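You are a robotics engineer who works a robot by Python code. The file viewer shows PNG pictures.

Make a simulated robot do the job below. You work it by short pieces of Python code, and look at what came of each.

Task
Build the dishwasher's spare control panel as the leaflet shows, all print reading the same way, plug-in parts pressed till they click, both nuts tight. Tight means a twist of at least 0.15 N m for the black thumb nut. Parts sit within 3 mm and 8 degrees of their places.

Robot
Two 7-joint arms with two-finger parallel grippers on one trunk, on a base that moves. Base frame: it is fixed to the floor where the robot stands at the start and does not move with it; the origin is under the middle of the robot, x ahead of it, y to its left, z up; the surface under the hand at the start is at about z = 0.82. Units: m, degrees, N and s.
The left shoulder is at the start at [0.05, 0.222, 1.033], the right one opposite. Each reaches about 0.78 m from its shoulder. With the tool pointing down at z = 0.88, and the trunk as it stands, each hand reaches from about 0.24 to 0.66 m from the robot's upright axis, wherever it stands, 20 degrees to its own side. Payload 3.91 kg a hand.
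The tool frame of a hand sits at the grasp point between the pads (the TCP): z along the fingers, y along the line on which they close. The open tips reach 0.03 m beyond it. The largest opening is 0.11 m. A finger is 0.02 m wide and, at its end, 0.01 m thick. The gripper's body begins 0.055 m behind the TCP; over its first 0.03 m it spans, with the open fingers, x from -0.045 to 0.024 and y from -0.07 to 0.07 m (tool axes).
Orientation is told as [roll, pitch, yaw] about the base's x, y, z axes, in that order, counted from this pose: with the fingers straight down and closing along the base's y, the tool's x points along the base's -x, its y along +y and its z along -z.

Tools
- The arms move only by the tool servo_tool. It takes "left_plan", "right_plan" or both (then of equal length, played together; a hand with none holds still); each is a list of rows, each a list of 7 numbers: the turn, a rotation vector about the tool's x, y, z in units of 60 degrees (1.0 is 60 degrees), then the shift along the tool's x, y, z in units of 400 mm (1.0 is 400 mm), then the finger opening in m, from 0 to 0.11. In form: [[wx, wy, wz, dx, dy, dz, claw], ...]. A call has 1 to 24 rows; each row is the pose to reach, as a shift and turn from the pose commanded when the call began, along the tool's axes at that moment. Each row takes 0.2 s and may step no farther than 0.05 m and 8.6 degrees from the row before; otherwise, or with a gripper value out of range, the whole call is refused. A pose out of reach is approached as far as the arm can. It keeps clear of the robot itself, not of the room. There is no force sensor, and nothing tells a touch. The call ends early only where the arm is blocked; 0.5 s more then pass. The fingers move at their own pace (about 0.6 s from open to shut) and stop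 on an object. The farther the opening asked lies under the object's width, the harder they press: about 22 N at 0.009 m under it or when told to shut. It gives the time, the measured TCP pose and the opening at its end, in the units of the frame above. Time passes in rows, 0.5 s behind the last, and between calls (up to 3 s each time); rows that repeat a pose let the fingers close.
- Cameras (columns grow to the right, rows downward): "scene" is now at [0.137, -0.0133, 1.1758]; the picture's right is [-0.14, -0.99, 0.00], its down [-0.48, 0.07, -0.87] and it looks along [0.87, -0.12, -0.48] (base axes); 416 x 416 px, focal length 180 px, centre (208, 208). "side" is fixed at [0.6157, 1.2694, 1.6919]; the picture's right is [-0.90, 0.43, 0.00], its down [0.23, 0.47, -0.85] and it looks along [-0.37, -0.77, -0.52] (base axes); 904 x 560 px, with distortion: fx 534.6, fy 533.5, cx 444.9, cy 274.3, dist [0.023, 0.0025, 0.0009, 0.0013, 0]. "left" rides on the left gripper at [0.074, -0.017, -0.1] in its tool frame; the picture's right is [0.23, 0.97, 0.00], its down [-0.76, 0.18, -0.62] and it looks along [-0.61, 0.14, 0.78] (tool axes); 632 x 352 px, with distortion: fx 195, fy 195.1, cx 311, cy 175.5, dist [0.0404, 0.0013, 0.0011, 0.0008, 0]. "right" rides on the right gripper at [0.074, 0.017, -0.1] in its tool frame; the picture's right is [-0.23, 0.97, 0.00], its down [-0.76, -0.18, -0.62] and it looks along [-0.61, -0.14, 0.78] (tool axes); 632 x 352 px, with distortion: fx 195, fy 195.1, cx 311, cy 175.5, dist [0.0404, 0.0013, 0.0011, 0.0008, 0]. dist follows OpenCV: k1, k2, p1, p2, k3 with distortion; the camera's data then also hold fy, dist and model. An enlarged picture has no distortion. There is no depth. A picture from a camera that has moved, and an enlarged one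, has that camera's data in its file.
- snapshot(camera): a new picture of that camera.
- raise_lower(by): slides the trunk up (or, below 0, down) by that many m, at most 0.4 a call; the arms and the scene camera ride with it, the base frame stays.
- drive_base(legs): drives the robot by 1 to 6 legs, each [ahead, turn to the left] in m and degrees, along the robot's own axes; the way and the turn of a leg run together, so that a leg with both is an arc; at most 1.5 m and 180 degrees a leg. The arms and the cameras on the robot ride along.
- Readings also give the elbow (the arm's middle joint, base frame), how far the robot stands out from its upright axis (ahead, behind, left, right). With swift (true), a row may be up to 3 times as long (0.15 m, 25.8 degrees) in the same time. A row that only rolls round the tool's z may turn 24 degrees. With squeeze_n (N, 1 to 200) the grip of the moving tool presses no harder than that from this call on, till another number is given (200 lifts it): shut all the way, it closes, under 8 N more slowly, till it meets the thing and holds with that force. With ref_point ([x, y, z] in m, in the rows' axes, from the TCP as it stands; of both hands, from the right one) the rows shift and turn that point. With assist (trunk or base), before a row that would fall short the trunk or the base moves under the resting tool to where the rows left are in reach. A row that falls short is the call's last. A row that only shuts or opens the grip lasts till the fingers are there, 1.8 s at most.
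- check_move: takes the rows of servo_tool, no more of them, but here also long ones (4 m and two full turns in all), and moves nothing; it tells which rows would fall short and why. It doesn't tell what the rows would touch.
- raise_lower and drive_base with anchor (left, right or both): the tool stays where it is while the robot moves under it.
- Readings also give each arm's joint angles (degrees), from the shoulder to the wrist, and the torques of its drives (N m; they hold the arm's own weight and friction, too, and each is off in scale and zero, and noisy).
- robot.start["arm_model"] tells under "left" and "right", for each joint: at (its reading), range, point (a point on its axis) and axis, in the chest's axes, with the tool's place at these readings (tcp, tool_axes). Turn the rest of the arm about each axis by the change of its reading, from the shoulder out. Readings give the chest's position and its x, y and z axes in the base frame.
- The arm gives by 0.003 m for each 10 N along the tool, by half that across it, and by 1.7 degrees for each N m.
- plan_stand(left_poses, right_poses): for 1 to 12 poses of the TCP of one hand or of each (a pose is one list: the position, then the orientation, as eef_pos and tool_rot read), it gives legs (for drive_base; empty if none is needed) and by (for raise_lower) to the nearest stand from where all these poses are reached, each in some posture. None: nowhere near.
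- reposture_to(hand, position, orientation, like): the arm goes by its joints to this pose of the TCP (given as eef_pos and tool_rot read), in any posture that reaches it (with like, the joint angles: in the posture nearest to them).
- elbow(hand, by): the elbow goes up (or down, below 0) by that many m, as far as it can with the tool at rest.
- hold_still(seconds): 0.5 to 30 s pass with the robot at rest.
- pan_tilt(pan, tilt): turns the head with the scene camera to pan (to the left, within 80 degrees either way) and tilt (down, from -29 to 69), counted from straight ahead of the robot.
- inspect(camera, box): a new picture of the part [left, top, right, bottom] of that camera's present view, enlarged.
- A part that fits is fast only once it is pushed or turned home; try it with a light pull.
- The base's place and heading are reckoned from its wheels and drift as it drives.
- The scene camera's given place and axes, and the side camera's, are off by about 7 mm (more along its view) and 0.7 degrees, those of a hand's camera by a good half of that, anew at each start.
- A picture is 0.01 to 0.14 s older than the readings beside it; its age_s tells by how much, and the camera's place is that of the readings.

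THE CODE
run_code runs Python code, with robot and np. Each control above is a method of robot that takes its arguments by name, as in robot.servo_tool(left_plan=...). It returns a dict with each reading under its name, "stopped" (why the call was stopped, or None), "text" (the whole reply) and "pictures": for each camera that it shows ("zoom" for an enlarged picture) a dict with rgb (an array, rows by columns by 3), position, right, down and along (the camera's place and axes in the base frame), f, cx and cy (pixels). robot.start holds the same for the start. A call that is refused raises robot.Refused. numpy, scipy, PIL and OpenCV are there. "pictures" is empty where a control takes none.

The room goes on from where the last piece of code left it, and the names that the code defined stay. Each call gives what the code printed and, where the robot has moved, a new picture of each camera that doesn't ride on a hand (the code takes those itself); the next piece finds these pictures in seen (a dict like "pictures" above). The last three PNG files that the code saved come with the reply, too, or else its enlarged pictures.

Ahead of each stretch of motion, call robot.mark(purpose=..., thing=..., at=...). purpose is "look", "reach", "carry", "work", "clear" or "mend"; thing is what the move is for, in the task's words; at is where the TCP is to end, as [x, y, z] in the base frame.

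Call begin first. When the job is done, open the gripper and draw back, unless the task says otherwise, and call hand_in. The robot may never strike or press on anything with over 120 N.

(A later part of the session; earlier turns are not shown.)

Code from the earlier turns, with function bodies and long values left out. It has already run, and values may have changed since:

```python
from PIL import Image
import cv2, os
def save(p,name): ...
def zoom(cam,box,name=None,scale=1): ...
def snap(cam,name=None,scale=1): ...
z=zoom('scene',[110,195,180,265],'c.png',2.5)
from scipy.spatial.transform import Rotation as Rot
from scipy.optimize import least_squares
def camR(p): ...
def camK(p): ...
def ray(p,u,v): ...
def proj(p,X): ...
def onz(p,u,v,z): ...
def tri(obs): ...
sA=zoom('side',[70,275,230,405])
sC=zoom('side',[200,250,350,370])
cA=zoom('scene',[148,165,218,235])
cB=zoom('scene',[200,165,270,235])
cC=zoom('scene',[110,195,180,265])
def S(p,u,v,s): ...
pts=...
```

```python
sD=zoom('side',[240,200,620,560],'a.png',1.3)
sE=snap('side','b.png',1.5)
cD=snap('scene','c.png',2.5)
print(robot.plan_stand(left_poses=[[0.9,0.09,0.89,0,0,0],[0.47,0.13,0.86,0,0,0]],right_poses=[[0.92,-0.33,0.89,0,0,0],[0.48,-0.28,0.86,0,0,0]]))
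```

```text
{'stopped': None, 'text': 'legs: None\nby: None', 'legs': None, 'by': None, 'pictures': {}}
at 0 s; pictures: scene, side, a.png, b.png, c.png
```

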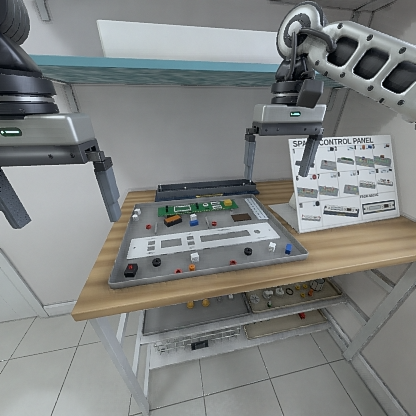

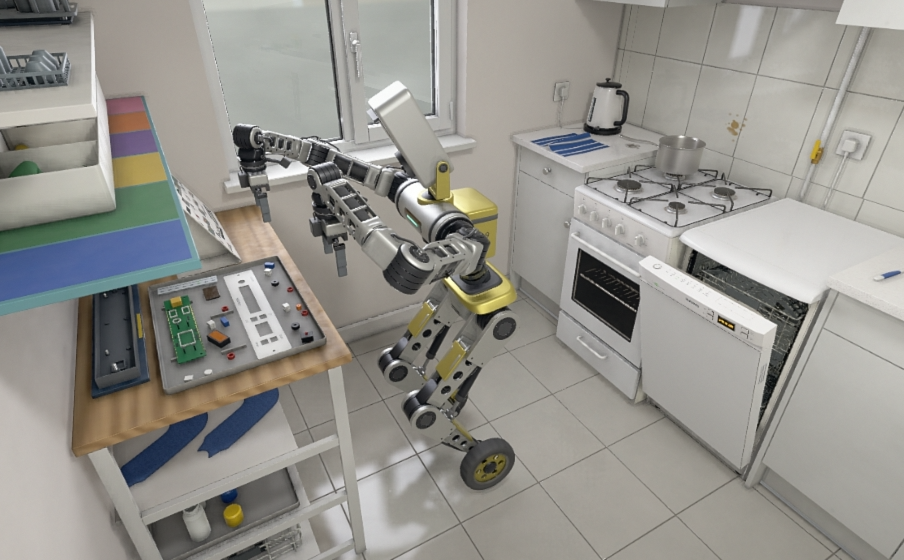

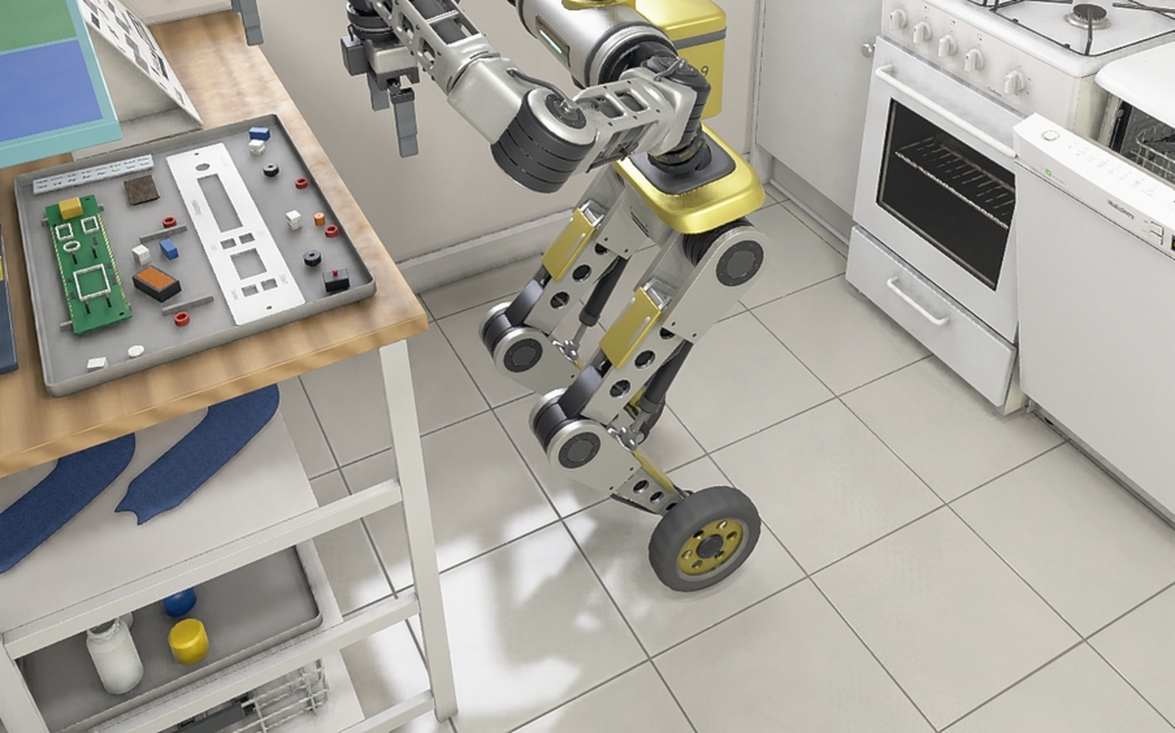

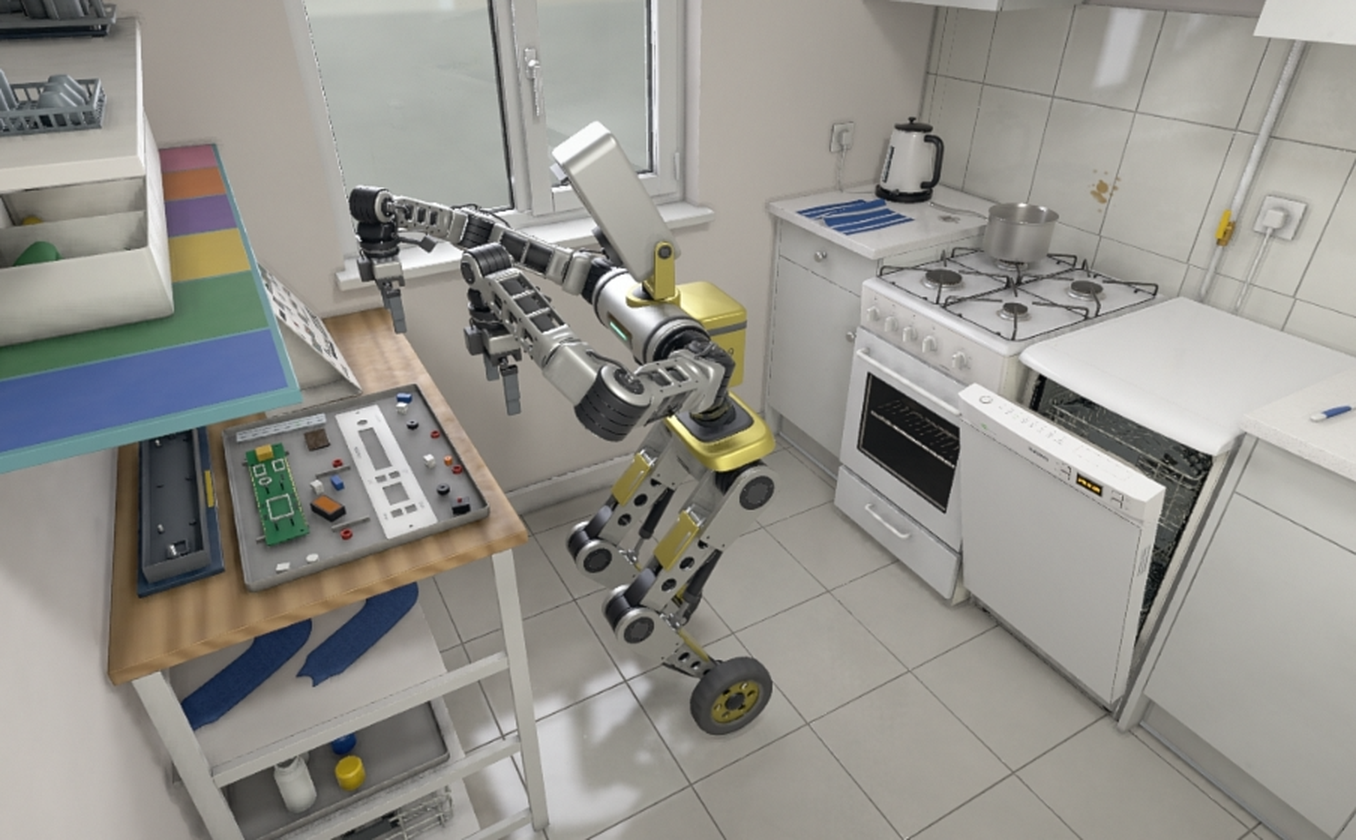

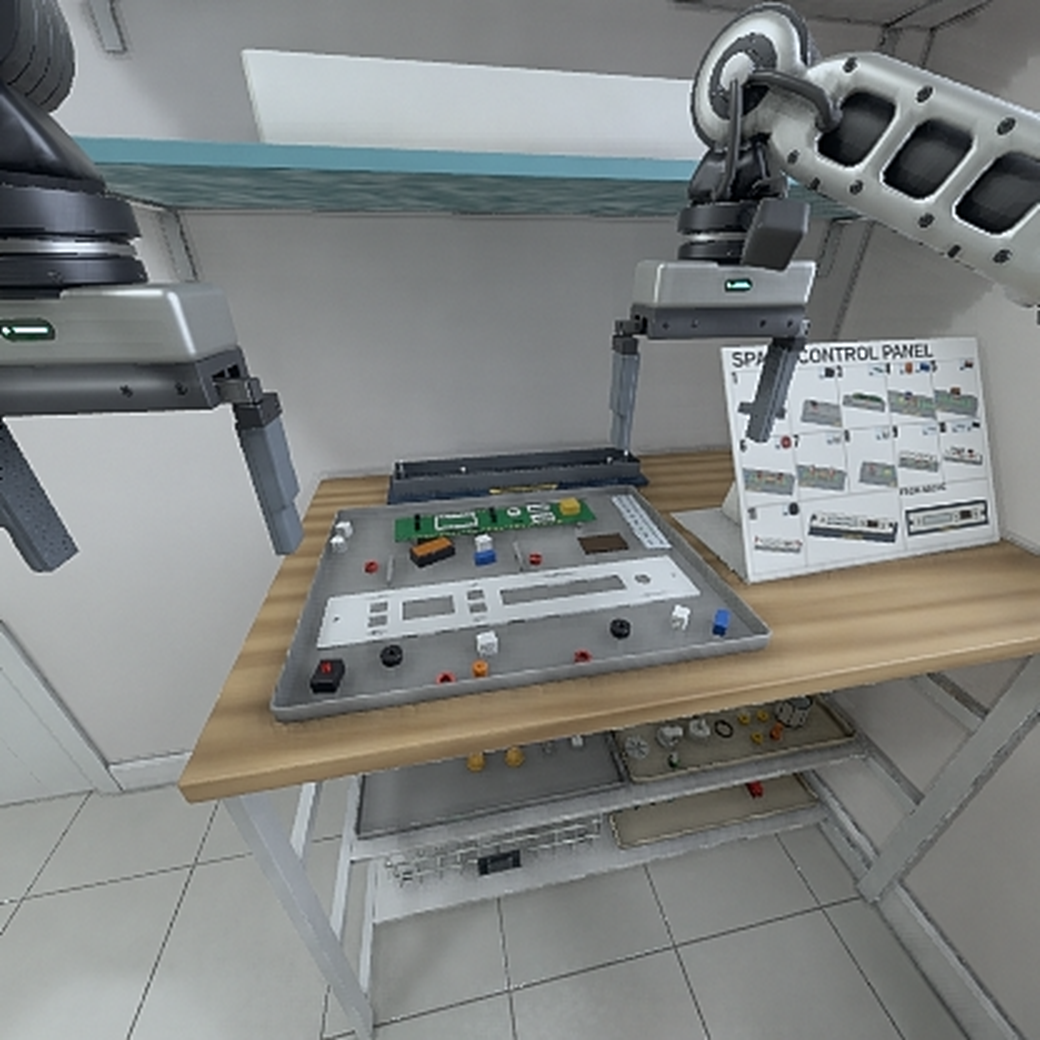

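```python
pts={'tableFL':[S(sE,527,531,1.5),S(cD,179,786,2.5)],
'tableBL':[S(sE,108,673,1.5),S(cD,322,480,2.5)],
'legFL_bottom':[S(sD,447,717,1.3),S(cD,366,1035,2.5)],
}
for k,o in pts.items(): print(k,*tri(o))
print('table front edge', [onz(cD,u/2.5,v/2.5,0.82) for u,v in [(179,786),(600,705),(1039,635)]])
print('table front edge side', [onz(sE,u/1.5,v/1.5,0.82) for u,v in [(527,531),(388,310)]])
print('right leg bottom',onz(cD,868/2.5,897/2.5,0))
print('left leg bottom',onz(sD,447/1.3,717/1.3,0))
for z in (0.3,0.35,0.4,0.45):print('midshelf',z,onz(cD,352/2.5,858/2.5,z),onz(cD,868/2.5,752/2.5,z),onz(sD,360/1.3,600/1.3,z))
for z in (0.1,0.15,0.2):print('lowshelf',z,onz(cD,375/2.5,922/2.5,z),onz(cD,825/2.5,818/2.5,z))
for z in (1.2,1.22,1.25,1.28,1.3): print('shelf',z,onz(sE,298/1.5,388/1.5,z),onz(sE,217/1.5,143/1.5,z),onz(cD,400/2.5,148/2.5,z),onz(cD,400/2.5,170/2.5,z))
def ony(p,u,v,y):
    o,d=ray(p,u,v); return o+d*(y-o[1])/d[1]
for y in (0.15,0.2,0.25):
  print(y,'wheel',ony(sD,708/1.3,545/1.3,y),'knee',ony(sD,578/1.3,448/1.3,y),'hip',ony(sD,738/1.3,263/1.3,y))
print('wheel contact',onz(sD,705/1.3,590/1.3,0))
print('pelvis front',ony(sD,668/1.3,218/1.3,0.1),ony(sD,620/1.3,163/1.3,-0.1))
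for pp in ([0.9,0.09,0.89,0,0,0],[0.92,-0.1,0.89,0,0,0]): print(robot.plan_stand(left_poses=[pp])['text'])
print(robot.plan_stand(left_poses=[[0.9,0.09,0.89,0,0,0]],right_poses=[[0.92,-0.33,0.89,0,0,0]])['text'])
zoom('scene',[130,280,360,400],'a.png',2.5)
zoom('side',[80,380,400,560],'b.png',1.3)
```

```text
tableFL [0.3813 0.2279 0.8166] [np.float64(0.0013154625663069966), np.float64(0.0013154625663070062)]
tableBL [0.9796 0.2614 0.8172] [np.float64(0.00542218653151778), np.float64(0.005422186531518074)]
legFL_bottom [ 0.4247  0.2233 -0.0091] [np.float64(0.001495891983839775), np.float64(0.0014958919838396986)]
table front edge [array([0.3803, 0.2253, 0.82  ]), array([ 0.4086, -0.1262,  0.82  ]), array([ 0.4318, -0.6393,  0.82  ])]
table front edge side [array([0.3812, 0.233 , 0.82  ]), array([ 0.4455, -0.7817,  0.82  ])]
right leg bottom [ 0.4831 -0.815   0.    ]
left leg bottom [0.4244 0.2297 0.    ]
midshelf 0.3 [0.5633 0.2176 0.3   ] [ 0.6175 -0.8104  0.3   ] [0.5179 0.1894 0.3   ]
midshelf 0.35 [0.539  0.2044 0.35  ] [ 0.5901 -0.7649  0.35  ] [0.5214 0.2282 0.35  ]
midshelf 0.4 [0.5146 0.1913 0.4   ] [ 0.5626 -0.7194  0.4   ] [0.5249 0.267  0.4   ]
midshelf 0.45 [0.4903 0.1781 0.45  ] [ 0.5352 -0.6739  0.45  ] [0.5284 0.3058 0.45  ]
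lowshelf 0.1 [0.5452 0.2074 0.1   ] [ 0.5978 -0.7687  0.1   ]
lowshelf 0.15 [0.5263 0.1971 0.15  ] [ 0.5764 -0.7336  0.15  ]
lowshelf 0.2 [0.5073 0.1868 0.2   ] [ 0.555  -0.6985  0.2   ]
shelf 1.2 [0.6563 0.3025 1.2   ] [ 0.7419 -1.1209  1.2   ] [ 0.2682 -0.0041  1.2   ] [ 0.2938 -0.0017  1.2   ]
shelf 1.22 [0.6547 0.3418 1.22  ] [ 0.7368 -1.0238  1.22  ] [0.3766 0.0035 1.22  ] [0.4235 0.0079 1.22  ]
shelf 1.25 [0.6522 0.4008 1.25  ] [ 0.7291 -0.878   1.25  ] [0.5393 0.015  1.25  ] [0.6179 0.0223 1.25  ]
shelf 1.28 [0.6497 0.4597 1.28  ] [ 0.7214 -0.7322  1.28  ] [0.7019 0.0264 1.28  ] [0.8123 0.0368 1.28  ]
shelf 1.3 [0.6481 0.4991 1.3   ] [ 0.7163 -0.635   1.3   ] [0.8104 0.034  1.3   ] [0.9419 0.0464 1.3   ]
0.15 wheel [-0.0986  0.15    0.0447] knee [0.1513 0.15   0.4068] hip [-0.1196  0.15    0.6785]
0.2 wheel [-0.0667  0.2     0.1183] knee [0.1721 0.2    0.4642] hip [-0.0868  0.2     0.7238]
0.25 wheel [-0.0348  0.25    0.1918] knee [0.1928 0.25   0.5216] hip [-0.0539  0.25    0.769 ]
wheel contact [-0.0653  0.202  -0.    ]
pelvis front [-0.0237  0.1     0.7591] [-0.0406 -0.1     0.7374]
legs: [[0.0, -18.4], [0.2372, 0.0], [0.0, -41.6]]
by: -0.1
legs: [[0.0, -33.7], [0.2704, 0.0], [0.0, -26.3]]
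by: -0.1
legs: None
by: None
at 0 s; pictures: scene, side, a.png, b.png
```

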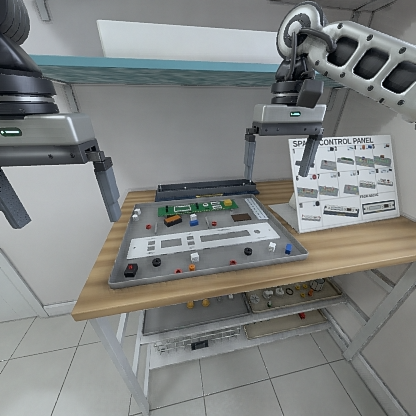

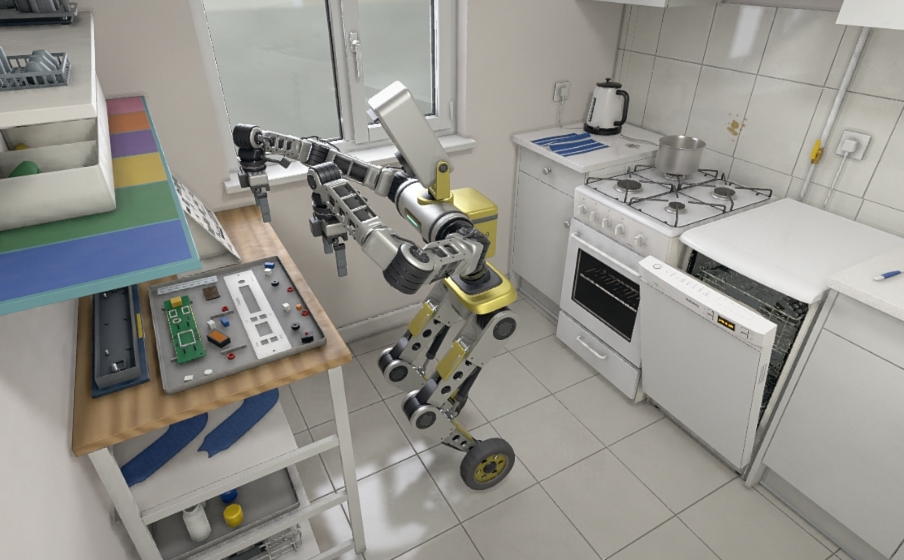

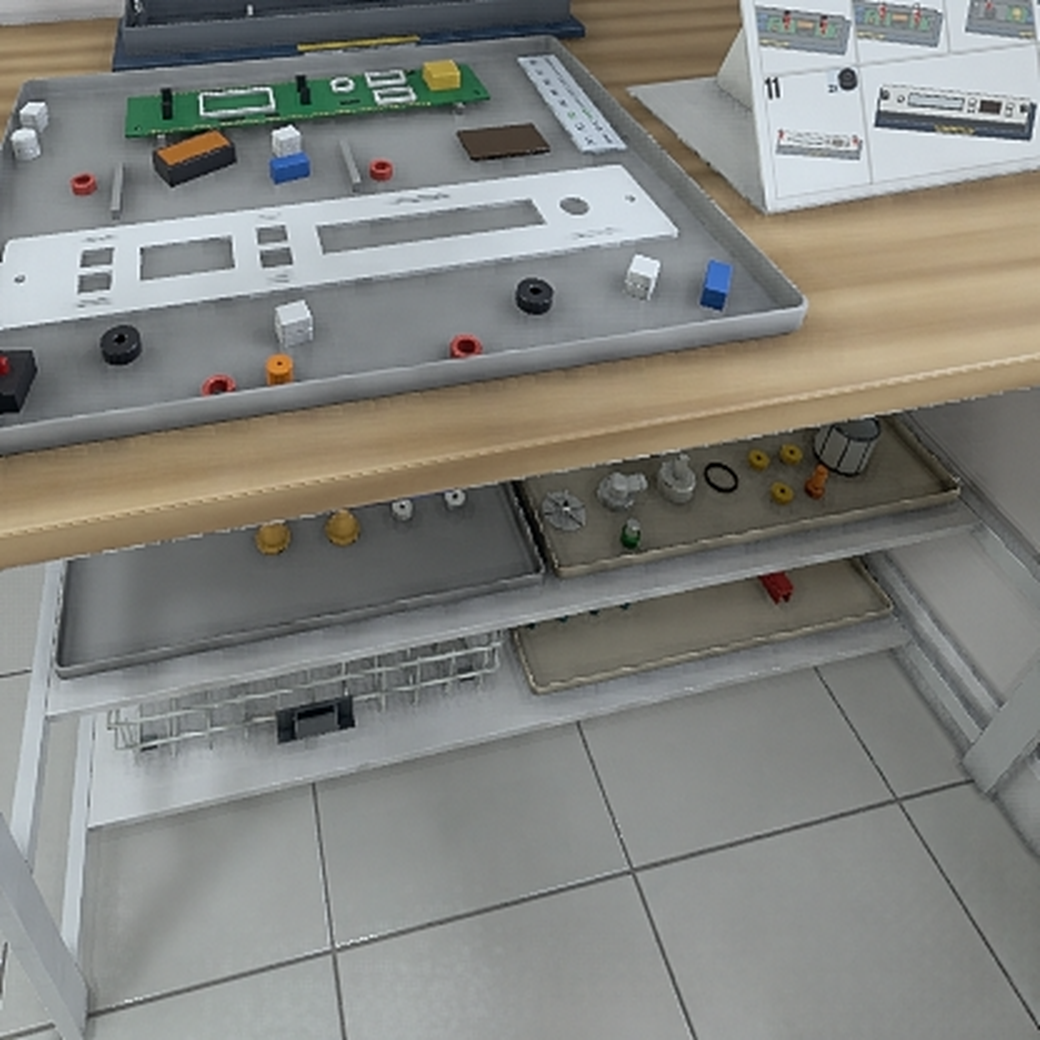

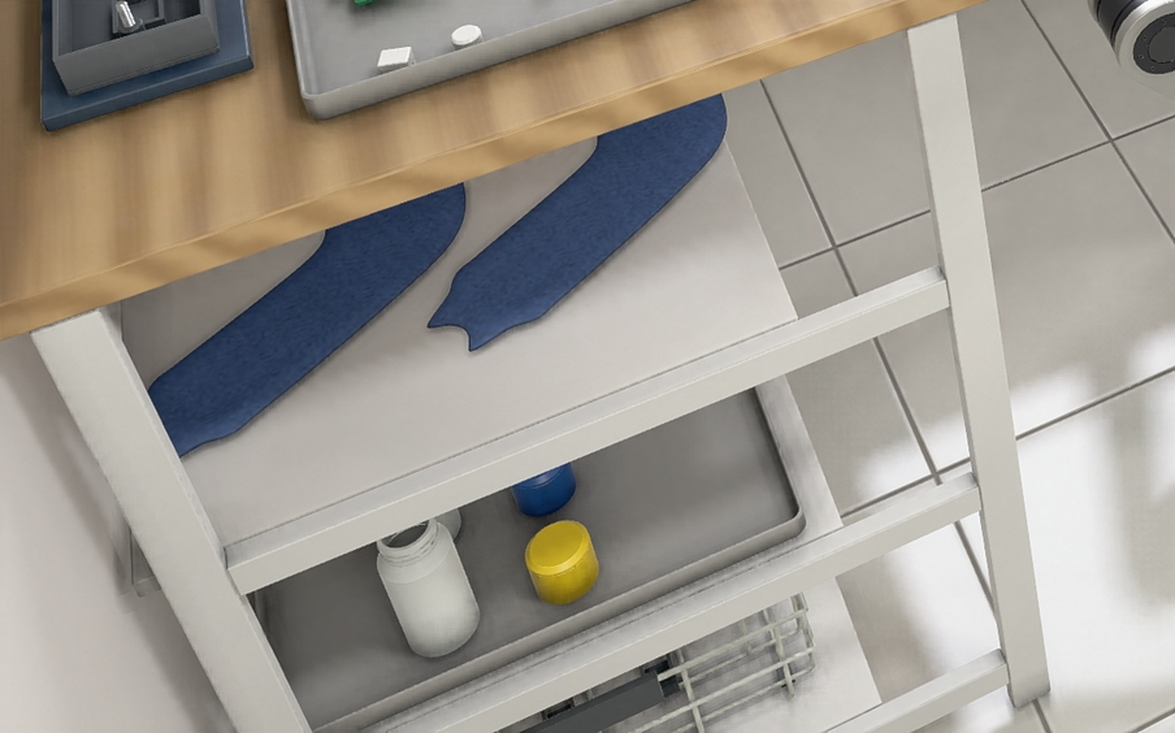

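```python
AM=robot.start['arm_model']
def fk(hand,q,full=False):
    m=AM[hand]; R=np.eye(3); t=np.zeros(3); P=[]
    for i in range(7):
        a=np.array(m['axis'][i]);a=a/np.linalg.norm(a); p=np.array(m['point'][i])
        P.append(R@p+t)
        Ri=Rot.from_rotvec(a*np.radians(q[i]-m['at'][i])).as_matrix()
        t=t+R@(p-Ri@p); R=R@Ri
    pos=R@np.array(m['tcp'])+t; Rt=R@np.array(m['tool_axes']).T
    return (pos,Rt,P) if full else (pos,Rt)
R0=np.diag([-1.,1,-1])
def rpy2R(rpy): return Rot.from_euler('xyz',rpy,degrees=True).as_matrix()@R0
def R2rpy(R): return Rot.from_matrix(R@R0.T).as_euler('xyz',degrees=True)
def ik(hand,pos,R,q0,w=1e-4):
    rg=np.array(AM[hand]['range']); lo=rg[:,0]+0.5; hi=rg[:,1]-0.5
    q0=np.clip(q0,lo+1e-3,hi-1e-3)
    def f(q):
        p,Rt=fk(hand,q); return np.r_[p-pos,0.2*Rot.from_matrix(Rt@R.T).as_rotvec(),w*np.radians(q-q0)]
    s=least_squares(f,q0,bounds=(lo,hi),x_scale=50,max_nfev=80)
    return s.x,np.linalg.norm(s.fun[:6])
for h in ('left','right'): print(fk(h,np.zeros(7),True))
def rows_to(hand,targets,cur=None,claw=0.11):
    p0,Rc=cur
    return [list(np.r_[Rot.from_matrix(Rc.T@R).as_rotvec()/np.radians(60),Rc.T@(np.array(p)-p0)/0.4,claw]) for p,R in targets]
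curL=(np.array(robot.start['left_eef_pos']),rpy2R(robot.start['left_tool_rot']))
curR=(np.array(robot.start['right_eef_pos']),rpy2R(robot.start['right_tool_rot']))
for tp,yaw in [([0.58,0.222,0.87],0),([0.61,0.222,0.87],0),([0.63,0.222,0.87],0),([0.58,0.0,0.87],0),([0.60,0.0,0.87],0),([0.25,0.1,0.86],0),([0.2,0.1,0.86],0),([0.15,0.15,0.86],0),([0.15,0.0,0.86],0)]:
    r=robot.check_move(left_plan=rows_to('left',[(tp,rpy2R([0,0,yaw]))],curL)); print(tp,r['text'])
```

```text
(array([ 0.0498,  0.2222, -0.7756]), array([[-1.    , -0.0001, -0.0001],
       [-0.0001,  1.    ,  0.0001],
       [ 0.0001,  0.0001, -1.    ]]), [array([0.05  , 0.1578, 0.    ]), array([0.05  , 0.2222, 0.    ]), array([ 0.05  ,  0.2222, -0.0893]), array([ 0.07  ,  0.2222, -0.2976]), array([ 0.05  ,  0.2222, -0.3898]), array([ 0.0499,  0.2223, -0.5856]), array([ 0.0499,  0.2222, -0.6406])])
(array([ 0.05  , -0.2222, -0.7756]), array([[-1.    ,  0.    , -0.0001],
       [ 0.    ,  1.    , -0.    ],
       [ 0.0001, -0.    , -1.    ]]), [array([ 0.05  , -0.1578,  0.    ]), array([ 0.05  , -0.2222,  0.    ]), array([ 0.05  , -0.2222, -0.0893]), array([ 0.07  , -0.2222, -0.2976]), array([ 0.05  , -0.2221, -0.3898]), array([ 0.0499, -0.2222, -0.5856]), array([ 0.0499, -0.2222, -0.6406])])
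[0.58, 0.222, 0.87] every row is in reach
[0.61, 0.222, 0.87] every row is in reach
[0.63, 0.222, 0.87] every row is in reach
[0.58, 0.0, 0.87] every row is in reach
[0.6, 0.0, 0.87] left hand would fall short: row 1 (row 1: the arm is stretched; short by 0.009 m and 0.0 degrees; no clear posture reaches the last pose from here; it does with the base 0.1 m ahead and 0.0 to the left; it does with the tool turned by [0.0, -30.0, 0.0] degrees about the base axes; with assist the robot looks for a place from which the rows are in reach)
[0.25, 0.1, 0.86] every row is in reach
[0.2, 0.1, 0.86] left hand would fall short: row 1 (row 1: joint 4 at its end (1 is at the shoulder); short by 0.043 m and 0.0 degrees; the last pose is in reach with the trunk moved by -0.15 m; with assist the robot looks for a place from which the rows are in reach)
[0.15, 0.15, 0.86] left hand would fall short: row 1 (row 1: joint 4 at its end (1 is at the shoulder); short by 0.114 m and 0.0 degrees; the last pose is in reach with the trunk moved by -0.2 m; with assist the robot looks for a place from which the rows are in reach)
[0.15, 0.0, 0.86] left hand would fall short: row 1 (row 1: the arm would meet the robot's body; short by 0.082 m and 0.0 degrees; no clear posture reaches the last pose from here; it does with the base -0.1 m ahead and 0.0 to the left; it does with the tool turned by [0.0, 30.0, 0.0] degrees about the base axes; with assist the robot looks for a place from which the rows are in reach)
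at 0 s; pictures: scene, side
```

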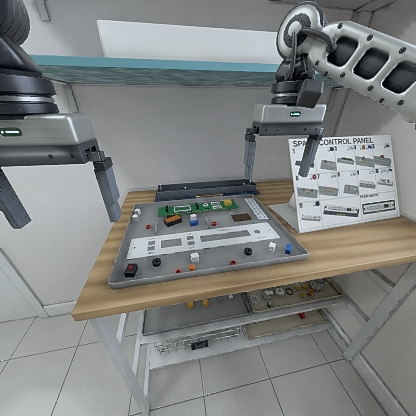

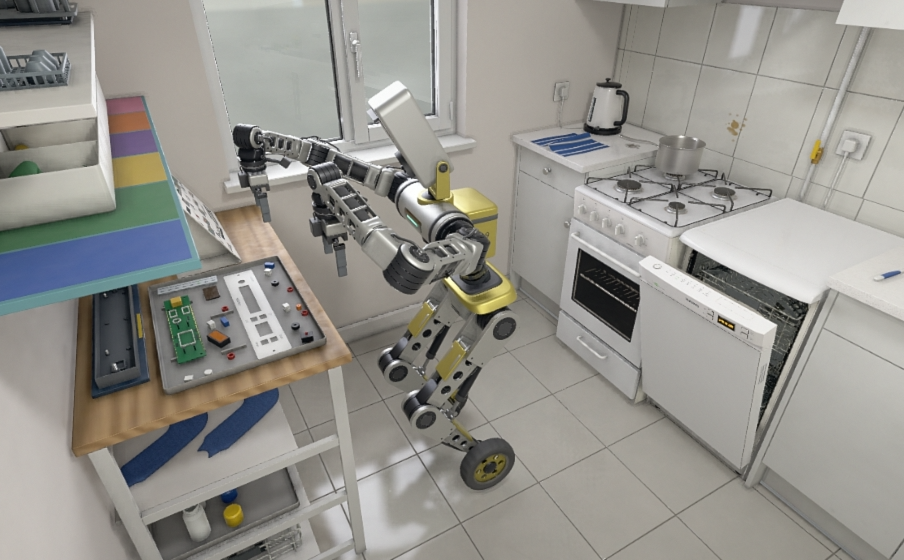

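```python
rA=zoom('right',[230,30,420,215],'a.png',2); rB=zoom('right',[400,0,620,200],'b.png',2); lA=zoom('left',[110,70,330,220],'c.png',2)
print(rA['rgb'].shape,{k:v for k,v in rA.items() if k!='rgb'})
```

```text
(351, 632, 3) {'position': array([ 0.4115, -0.1841,  1.1771]), 'right': array([0.2288, 0.9734, 0.0015]), 'down': array([ 0.7623, -0.1802,  0.6217]), 'along': array([ 0.6055, -0.1411, -0.7833]), 'f': 376.2, 'cx': 289.9, 'cy': 275.0, 'age_s': 0.041}
at 0 s; pictures: a.png, b.png, c.png
```

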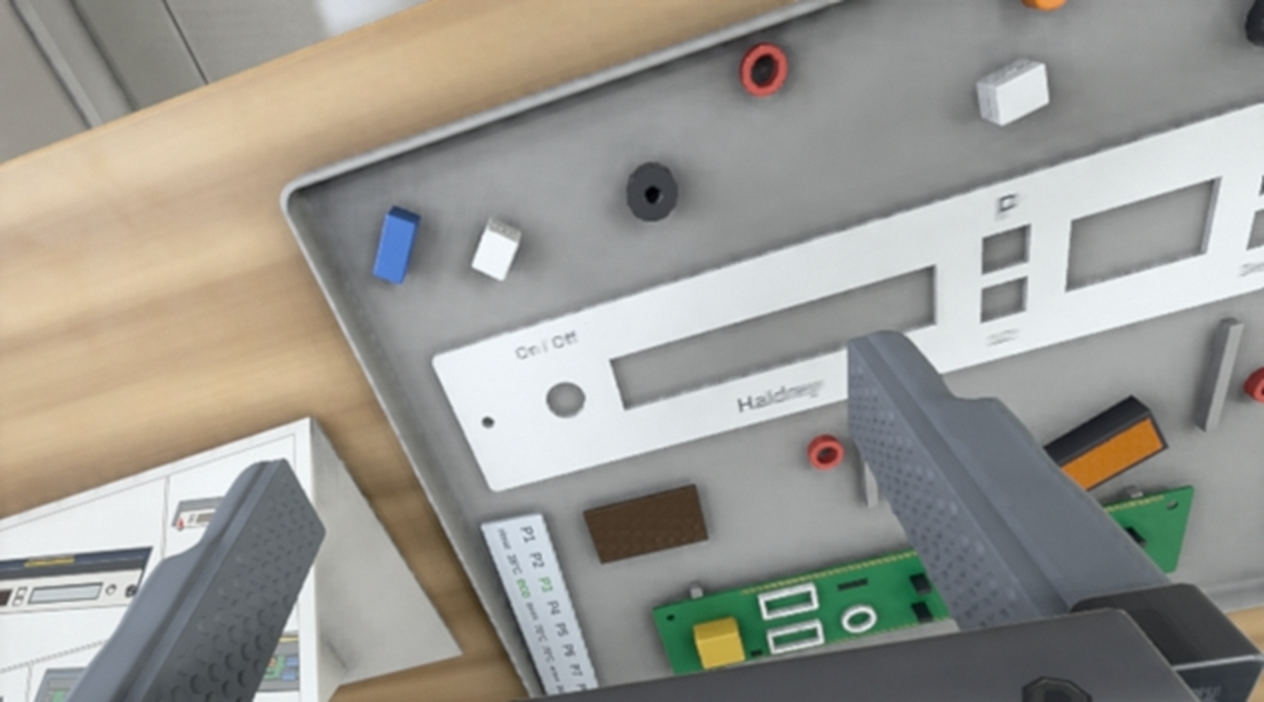

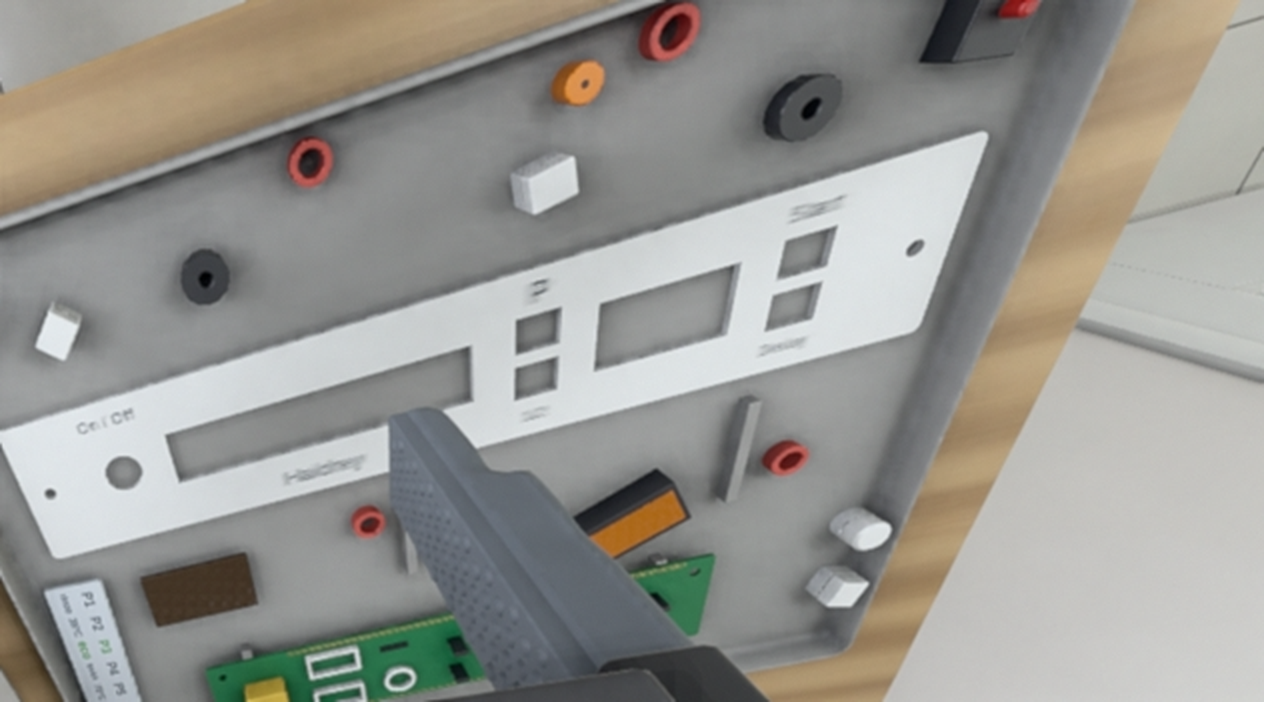

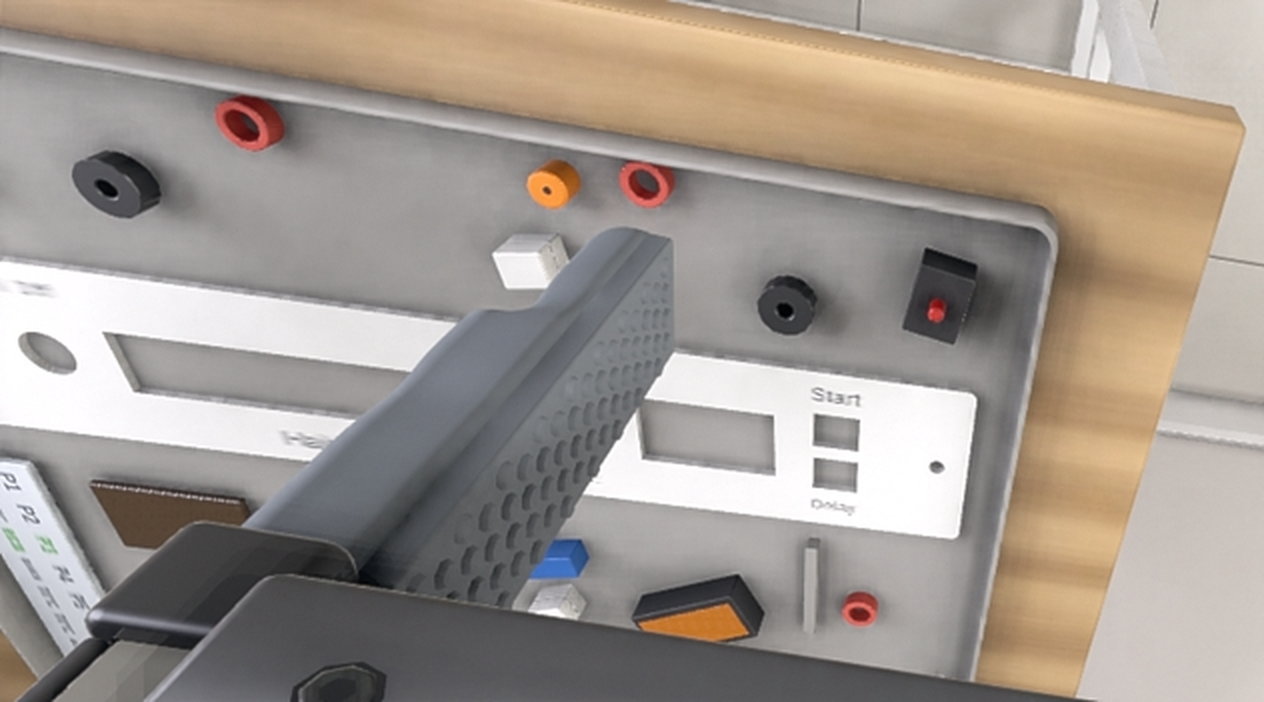

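```python
import time
SZ={'scene':(416,416),'side':(904,560),'left':(632,352),'right':(632,352)}
def mosaic(cam,box,mag=6):
    W,H=SZ[cam]; tw,th=int(np.ceil(W/mag)),int(np.ceil(H/mag))
    l,t,r,b=[int(round(x)) for x in box]; l=max(l,0);t=max(t,0);r=min(r,W);b=min(b,H)
    def starts(a,b,w,M):
        if b-a<=w: return [int(np.clip((a+b-w)//2,0,M-w))]
        n=int(np.ceil((b-a-w)/(w*0.9)))+1
        return [int(round(x)) for x in np.linspace(a,b-w,n)]
    tiles=[zoom(cam,[x,y,x+tw,y+th]) for y in starts(t,b,th,H) for x in starts(l,r,tw,W)]
    f={'scene':179.7,'side':534.6}.get(cam,195.)*mag
    ex=np.array([[-q['cx']/q['f'],-q['cy']/q['f'],(q['rgb'].shape[1]-q['cx'])/q['f'],(q['rgb'].shape[0]-q['cy'])/q['f']] for q in tiles])
    cx=-np.floor(ex[:,0].min()*f); cy=-np.floor(ex[:,1].min()*f)
    w=int(ex[:,2].max()*f+cx); h=int(ex[:,3].max()*f+cy)
    acc=np.zeros((h,w,3),np.float32); ws=np.zeros((h,w),np.float32)
    for q in tiles:
        s=f/q['f']; M=np.array([[s,0,(0.5-q['cx'])*s+cx-0.5],[0,s,(0.5-q['cy'])*s+cy-0.5]])
        hh,ww=q['rgb'].shape[:2]
        wt=np.minimum.outer(np.minimum(np.arange(hh),np.arange(hh)[::-1]),np.minimum(np.arange(ww),np.arange(ww)[::-1])).clip(0,25).astype(np.float32)+1e-3
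        wt=cv2.warpAffine(wt,M,(w,h)); acc+=cv2.warpAffine(q['rgb'].astype(np.float32),M,(w,h),flags=cv2.INTER_CUBIC,borderMode=cv2.BORDER_REPLICATE)*wt[...,None]; ws+=wt
    img=(acc/np.maximum(ws,1e-6)[...,None]).clip(0,255).astype(np.uint8)
    q=tiles[0]
    Rc=Rot.from_matrix(camR(q)).as_matrix()
    return dict(cam=cam,rgb=img,f=f,cx=cx,cy=cy,pos0=np.array(q['position']),R0=Rc,position=np.array(q['position']),right=Rc[:,0],down=Rc[:,1],along=Rc[:,2])
t0=time.time()
V={}
V['scene0']=mosaic('scene',[100,170,315,300]); print(time.time()-t0)
V['side0']=mosaic('side',[70,245,350,410]); print(time.time()-t0)
V['right0']=mosaic('right',[230,0,600,215]); print(time.time()-t0)
V['left0']=mosaic('left',[0,60,330,220]); print(time.time()-t0)
for k,v in V.items(): print(k,v['rgb'].shape)
def ortho(v,c,size,z,res=0.0005,yaw=0.,grid=None):
    # picture up = direction yaw (ahead), picture right = robot's right
    w=int(size[0]/res);h=int(size[1]/res)
    a=np.radians(yaw); fw=np.array([np.cos(a),np.sin(a),0]); rt=np.array([np.sin(a),-np.cos(a),0])
    U,Vv=np.meshgrid((np.arange(w)+.5-w/2)*res,(np.arange(h)+.5-h/2)*res)
    X=np.array([c[0],c[1],z])+U[...,None]*rt-Vv[...,None]*fw
    uv=(proj(v,X.reshape(-1,3))-0.5).reshape(h,w,2).astype(np.float32)
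    return cv2.remap(v['rgb'],uv[...,0],uv[...,1],cv2.INTER_CUBIC)
for k,n in (('scene0','a'),('side0','b'),('right0','c')):
    Image.fromarray(ortho(V[k],(0.69,-0.075),(0.6,0.6),0.826,0.0005,3.6)).save(n+'.png')
```

```text
5.42566990852356
11.657771348953247
28.06163215637207
39.2717764377594
scene0 (779, 1289, 3)
side0 (990, 1668, 3)
right0 (1264, 2121, 3)
left0 (951, 1867, 3)
at 0 s; pictures: a.png, b.png, c.png
```

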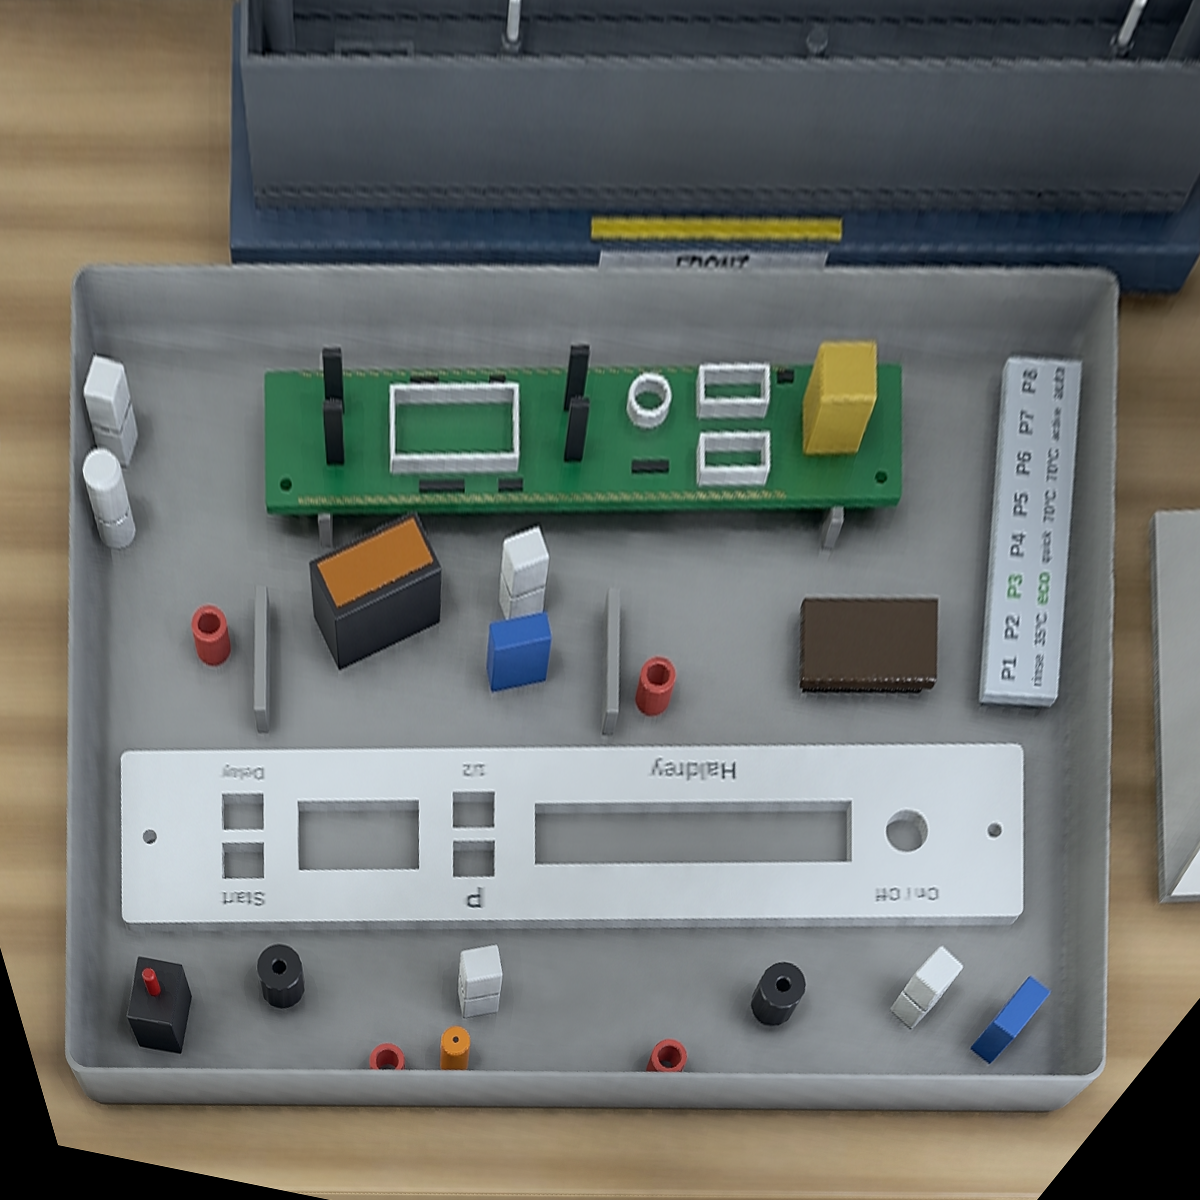

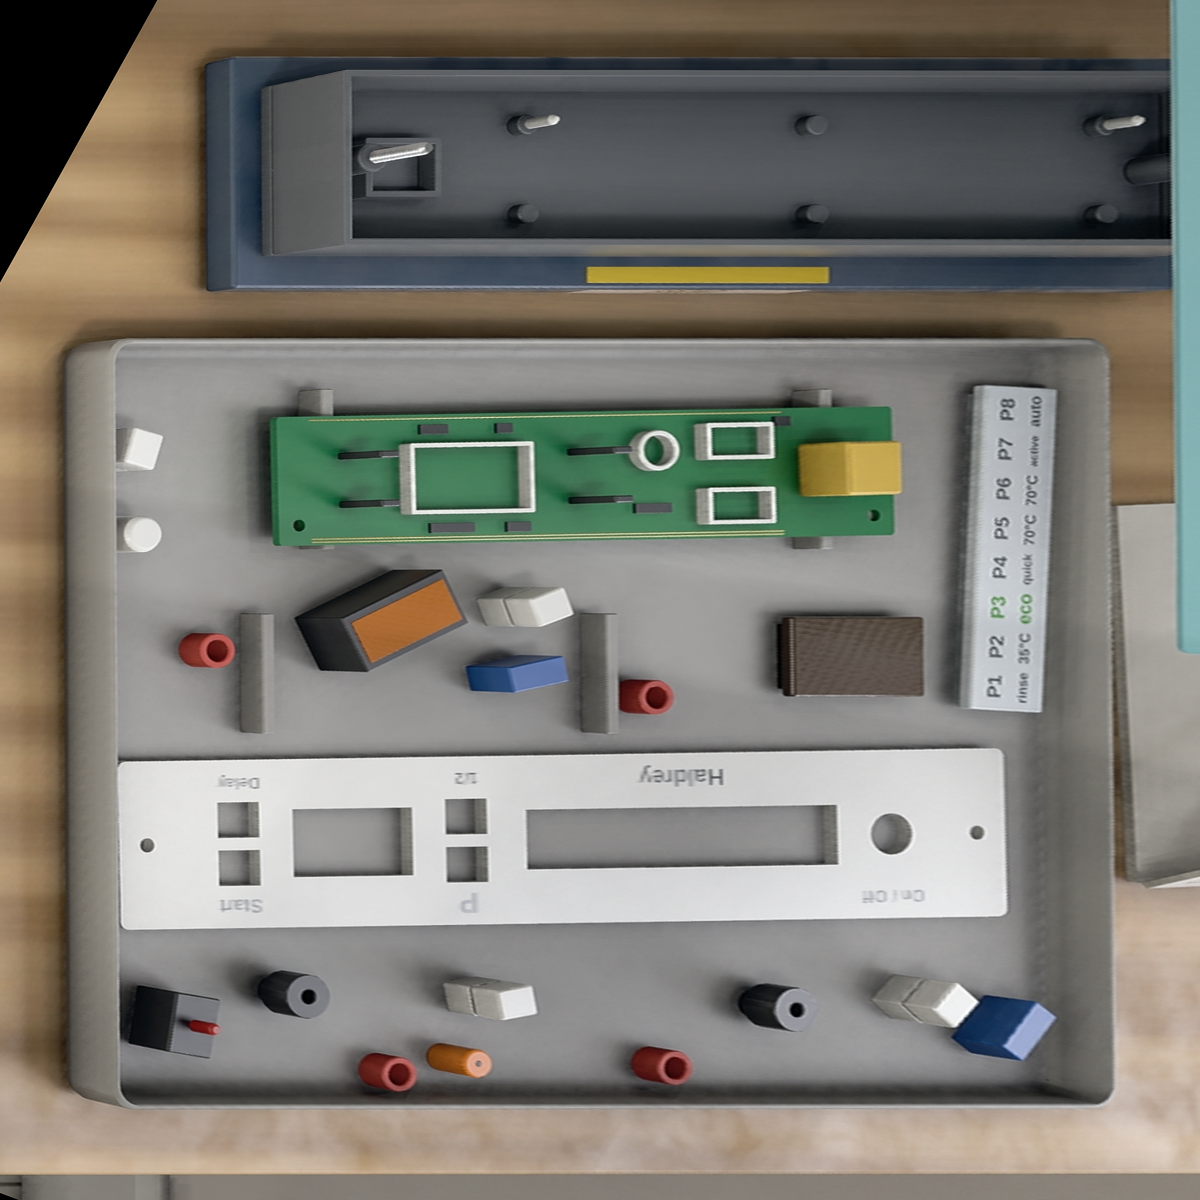

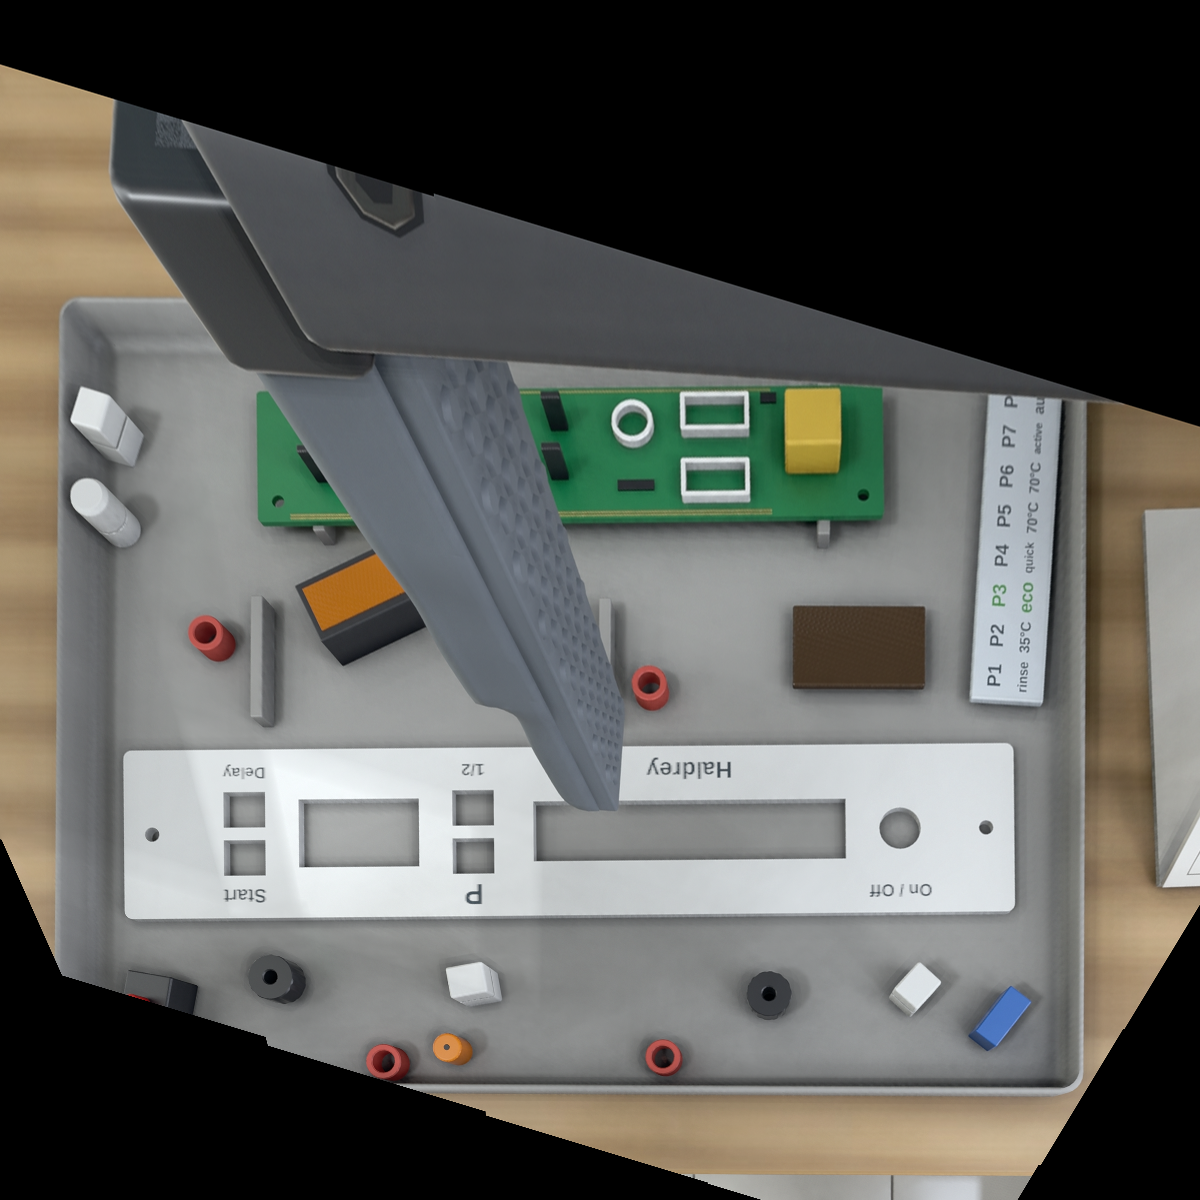

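```python
V['leftF']=mosaic('left',[150,100,450,250]); V['rightF']=mosaic('right',[165,100,465,250])
Image.fromarray(V['leftF']['rgb']).save('a.png'); Image.fromarray(V['rightF']['rgb']).save('b.png')
a=zoom('scene',[235,115,335,185]); b=zoom('side',[230,170,360,280]); c=zoom('scene',[60,145,140,230])
im=Image.new('RGB',(1736,564)); im.paste(Image.fromarray(a['rgb']),(0,0)); im.paste(Image.fromarray(c['rgb']),(416,0)); im.paste(Image.fromarray(b['rgb']),(832,0)); im.save('c.png')
print(V['leftF']['rgb'].shape,V['rightF']['rgb'].shape)
```

```text
(894, 1777, 3) (894, 1778, 3)
at 0 s; pictures: a.png, b.png, c.png
```

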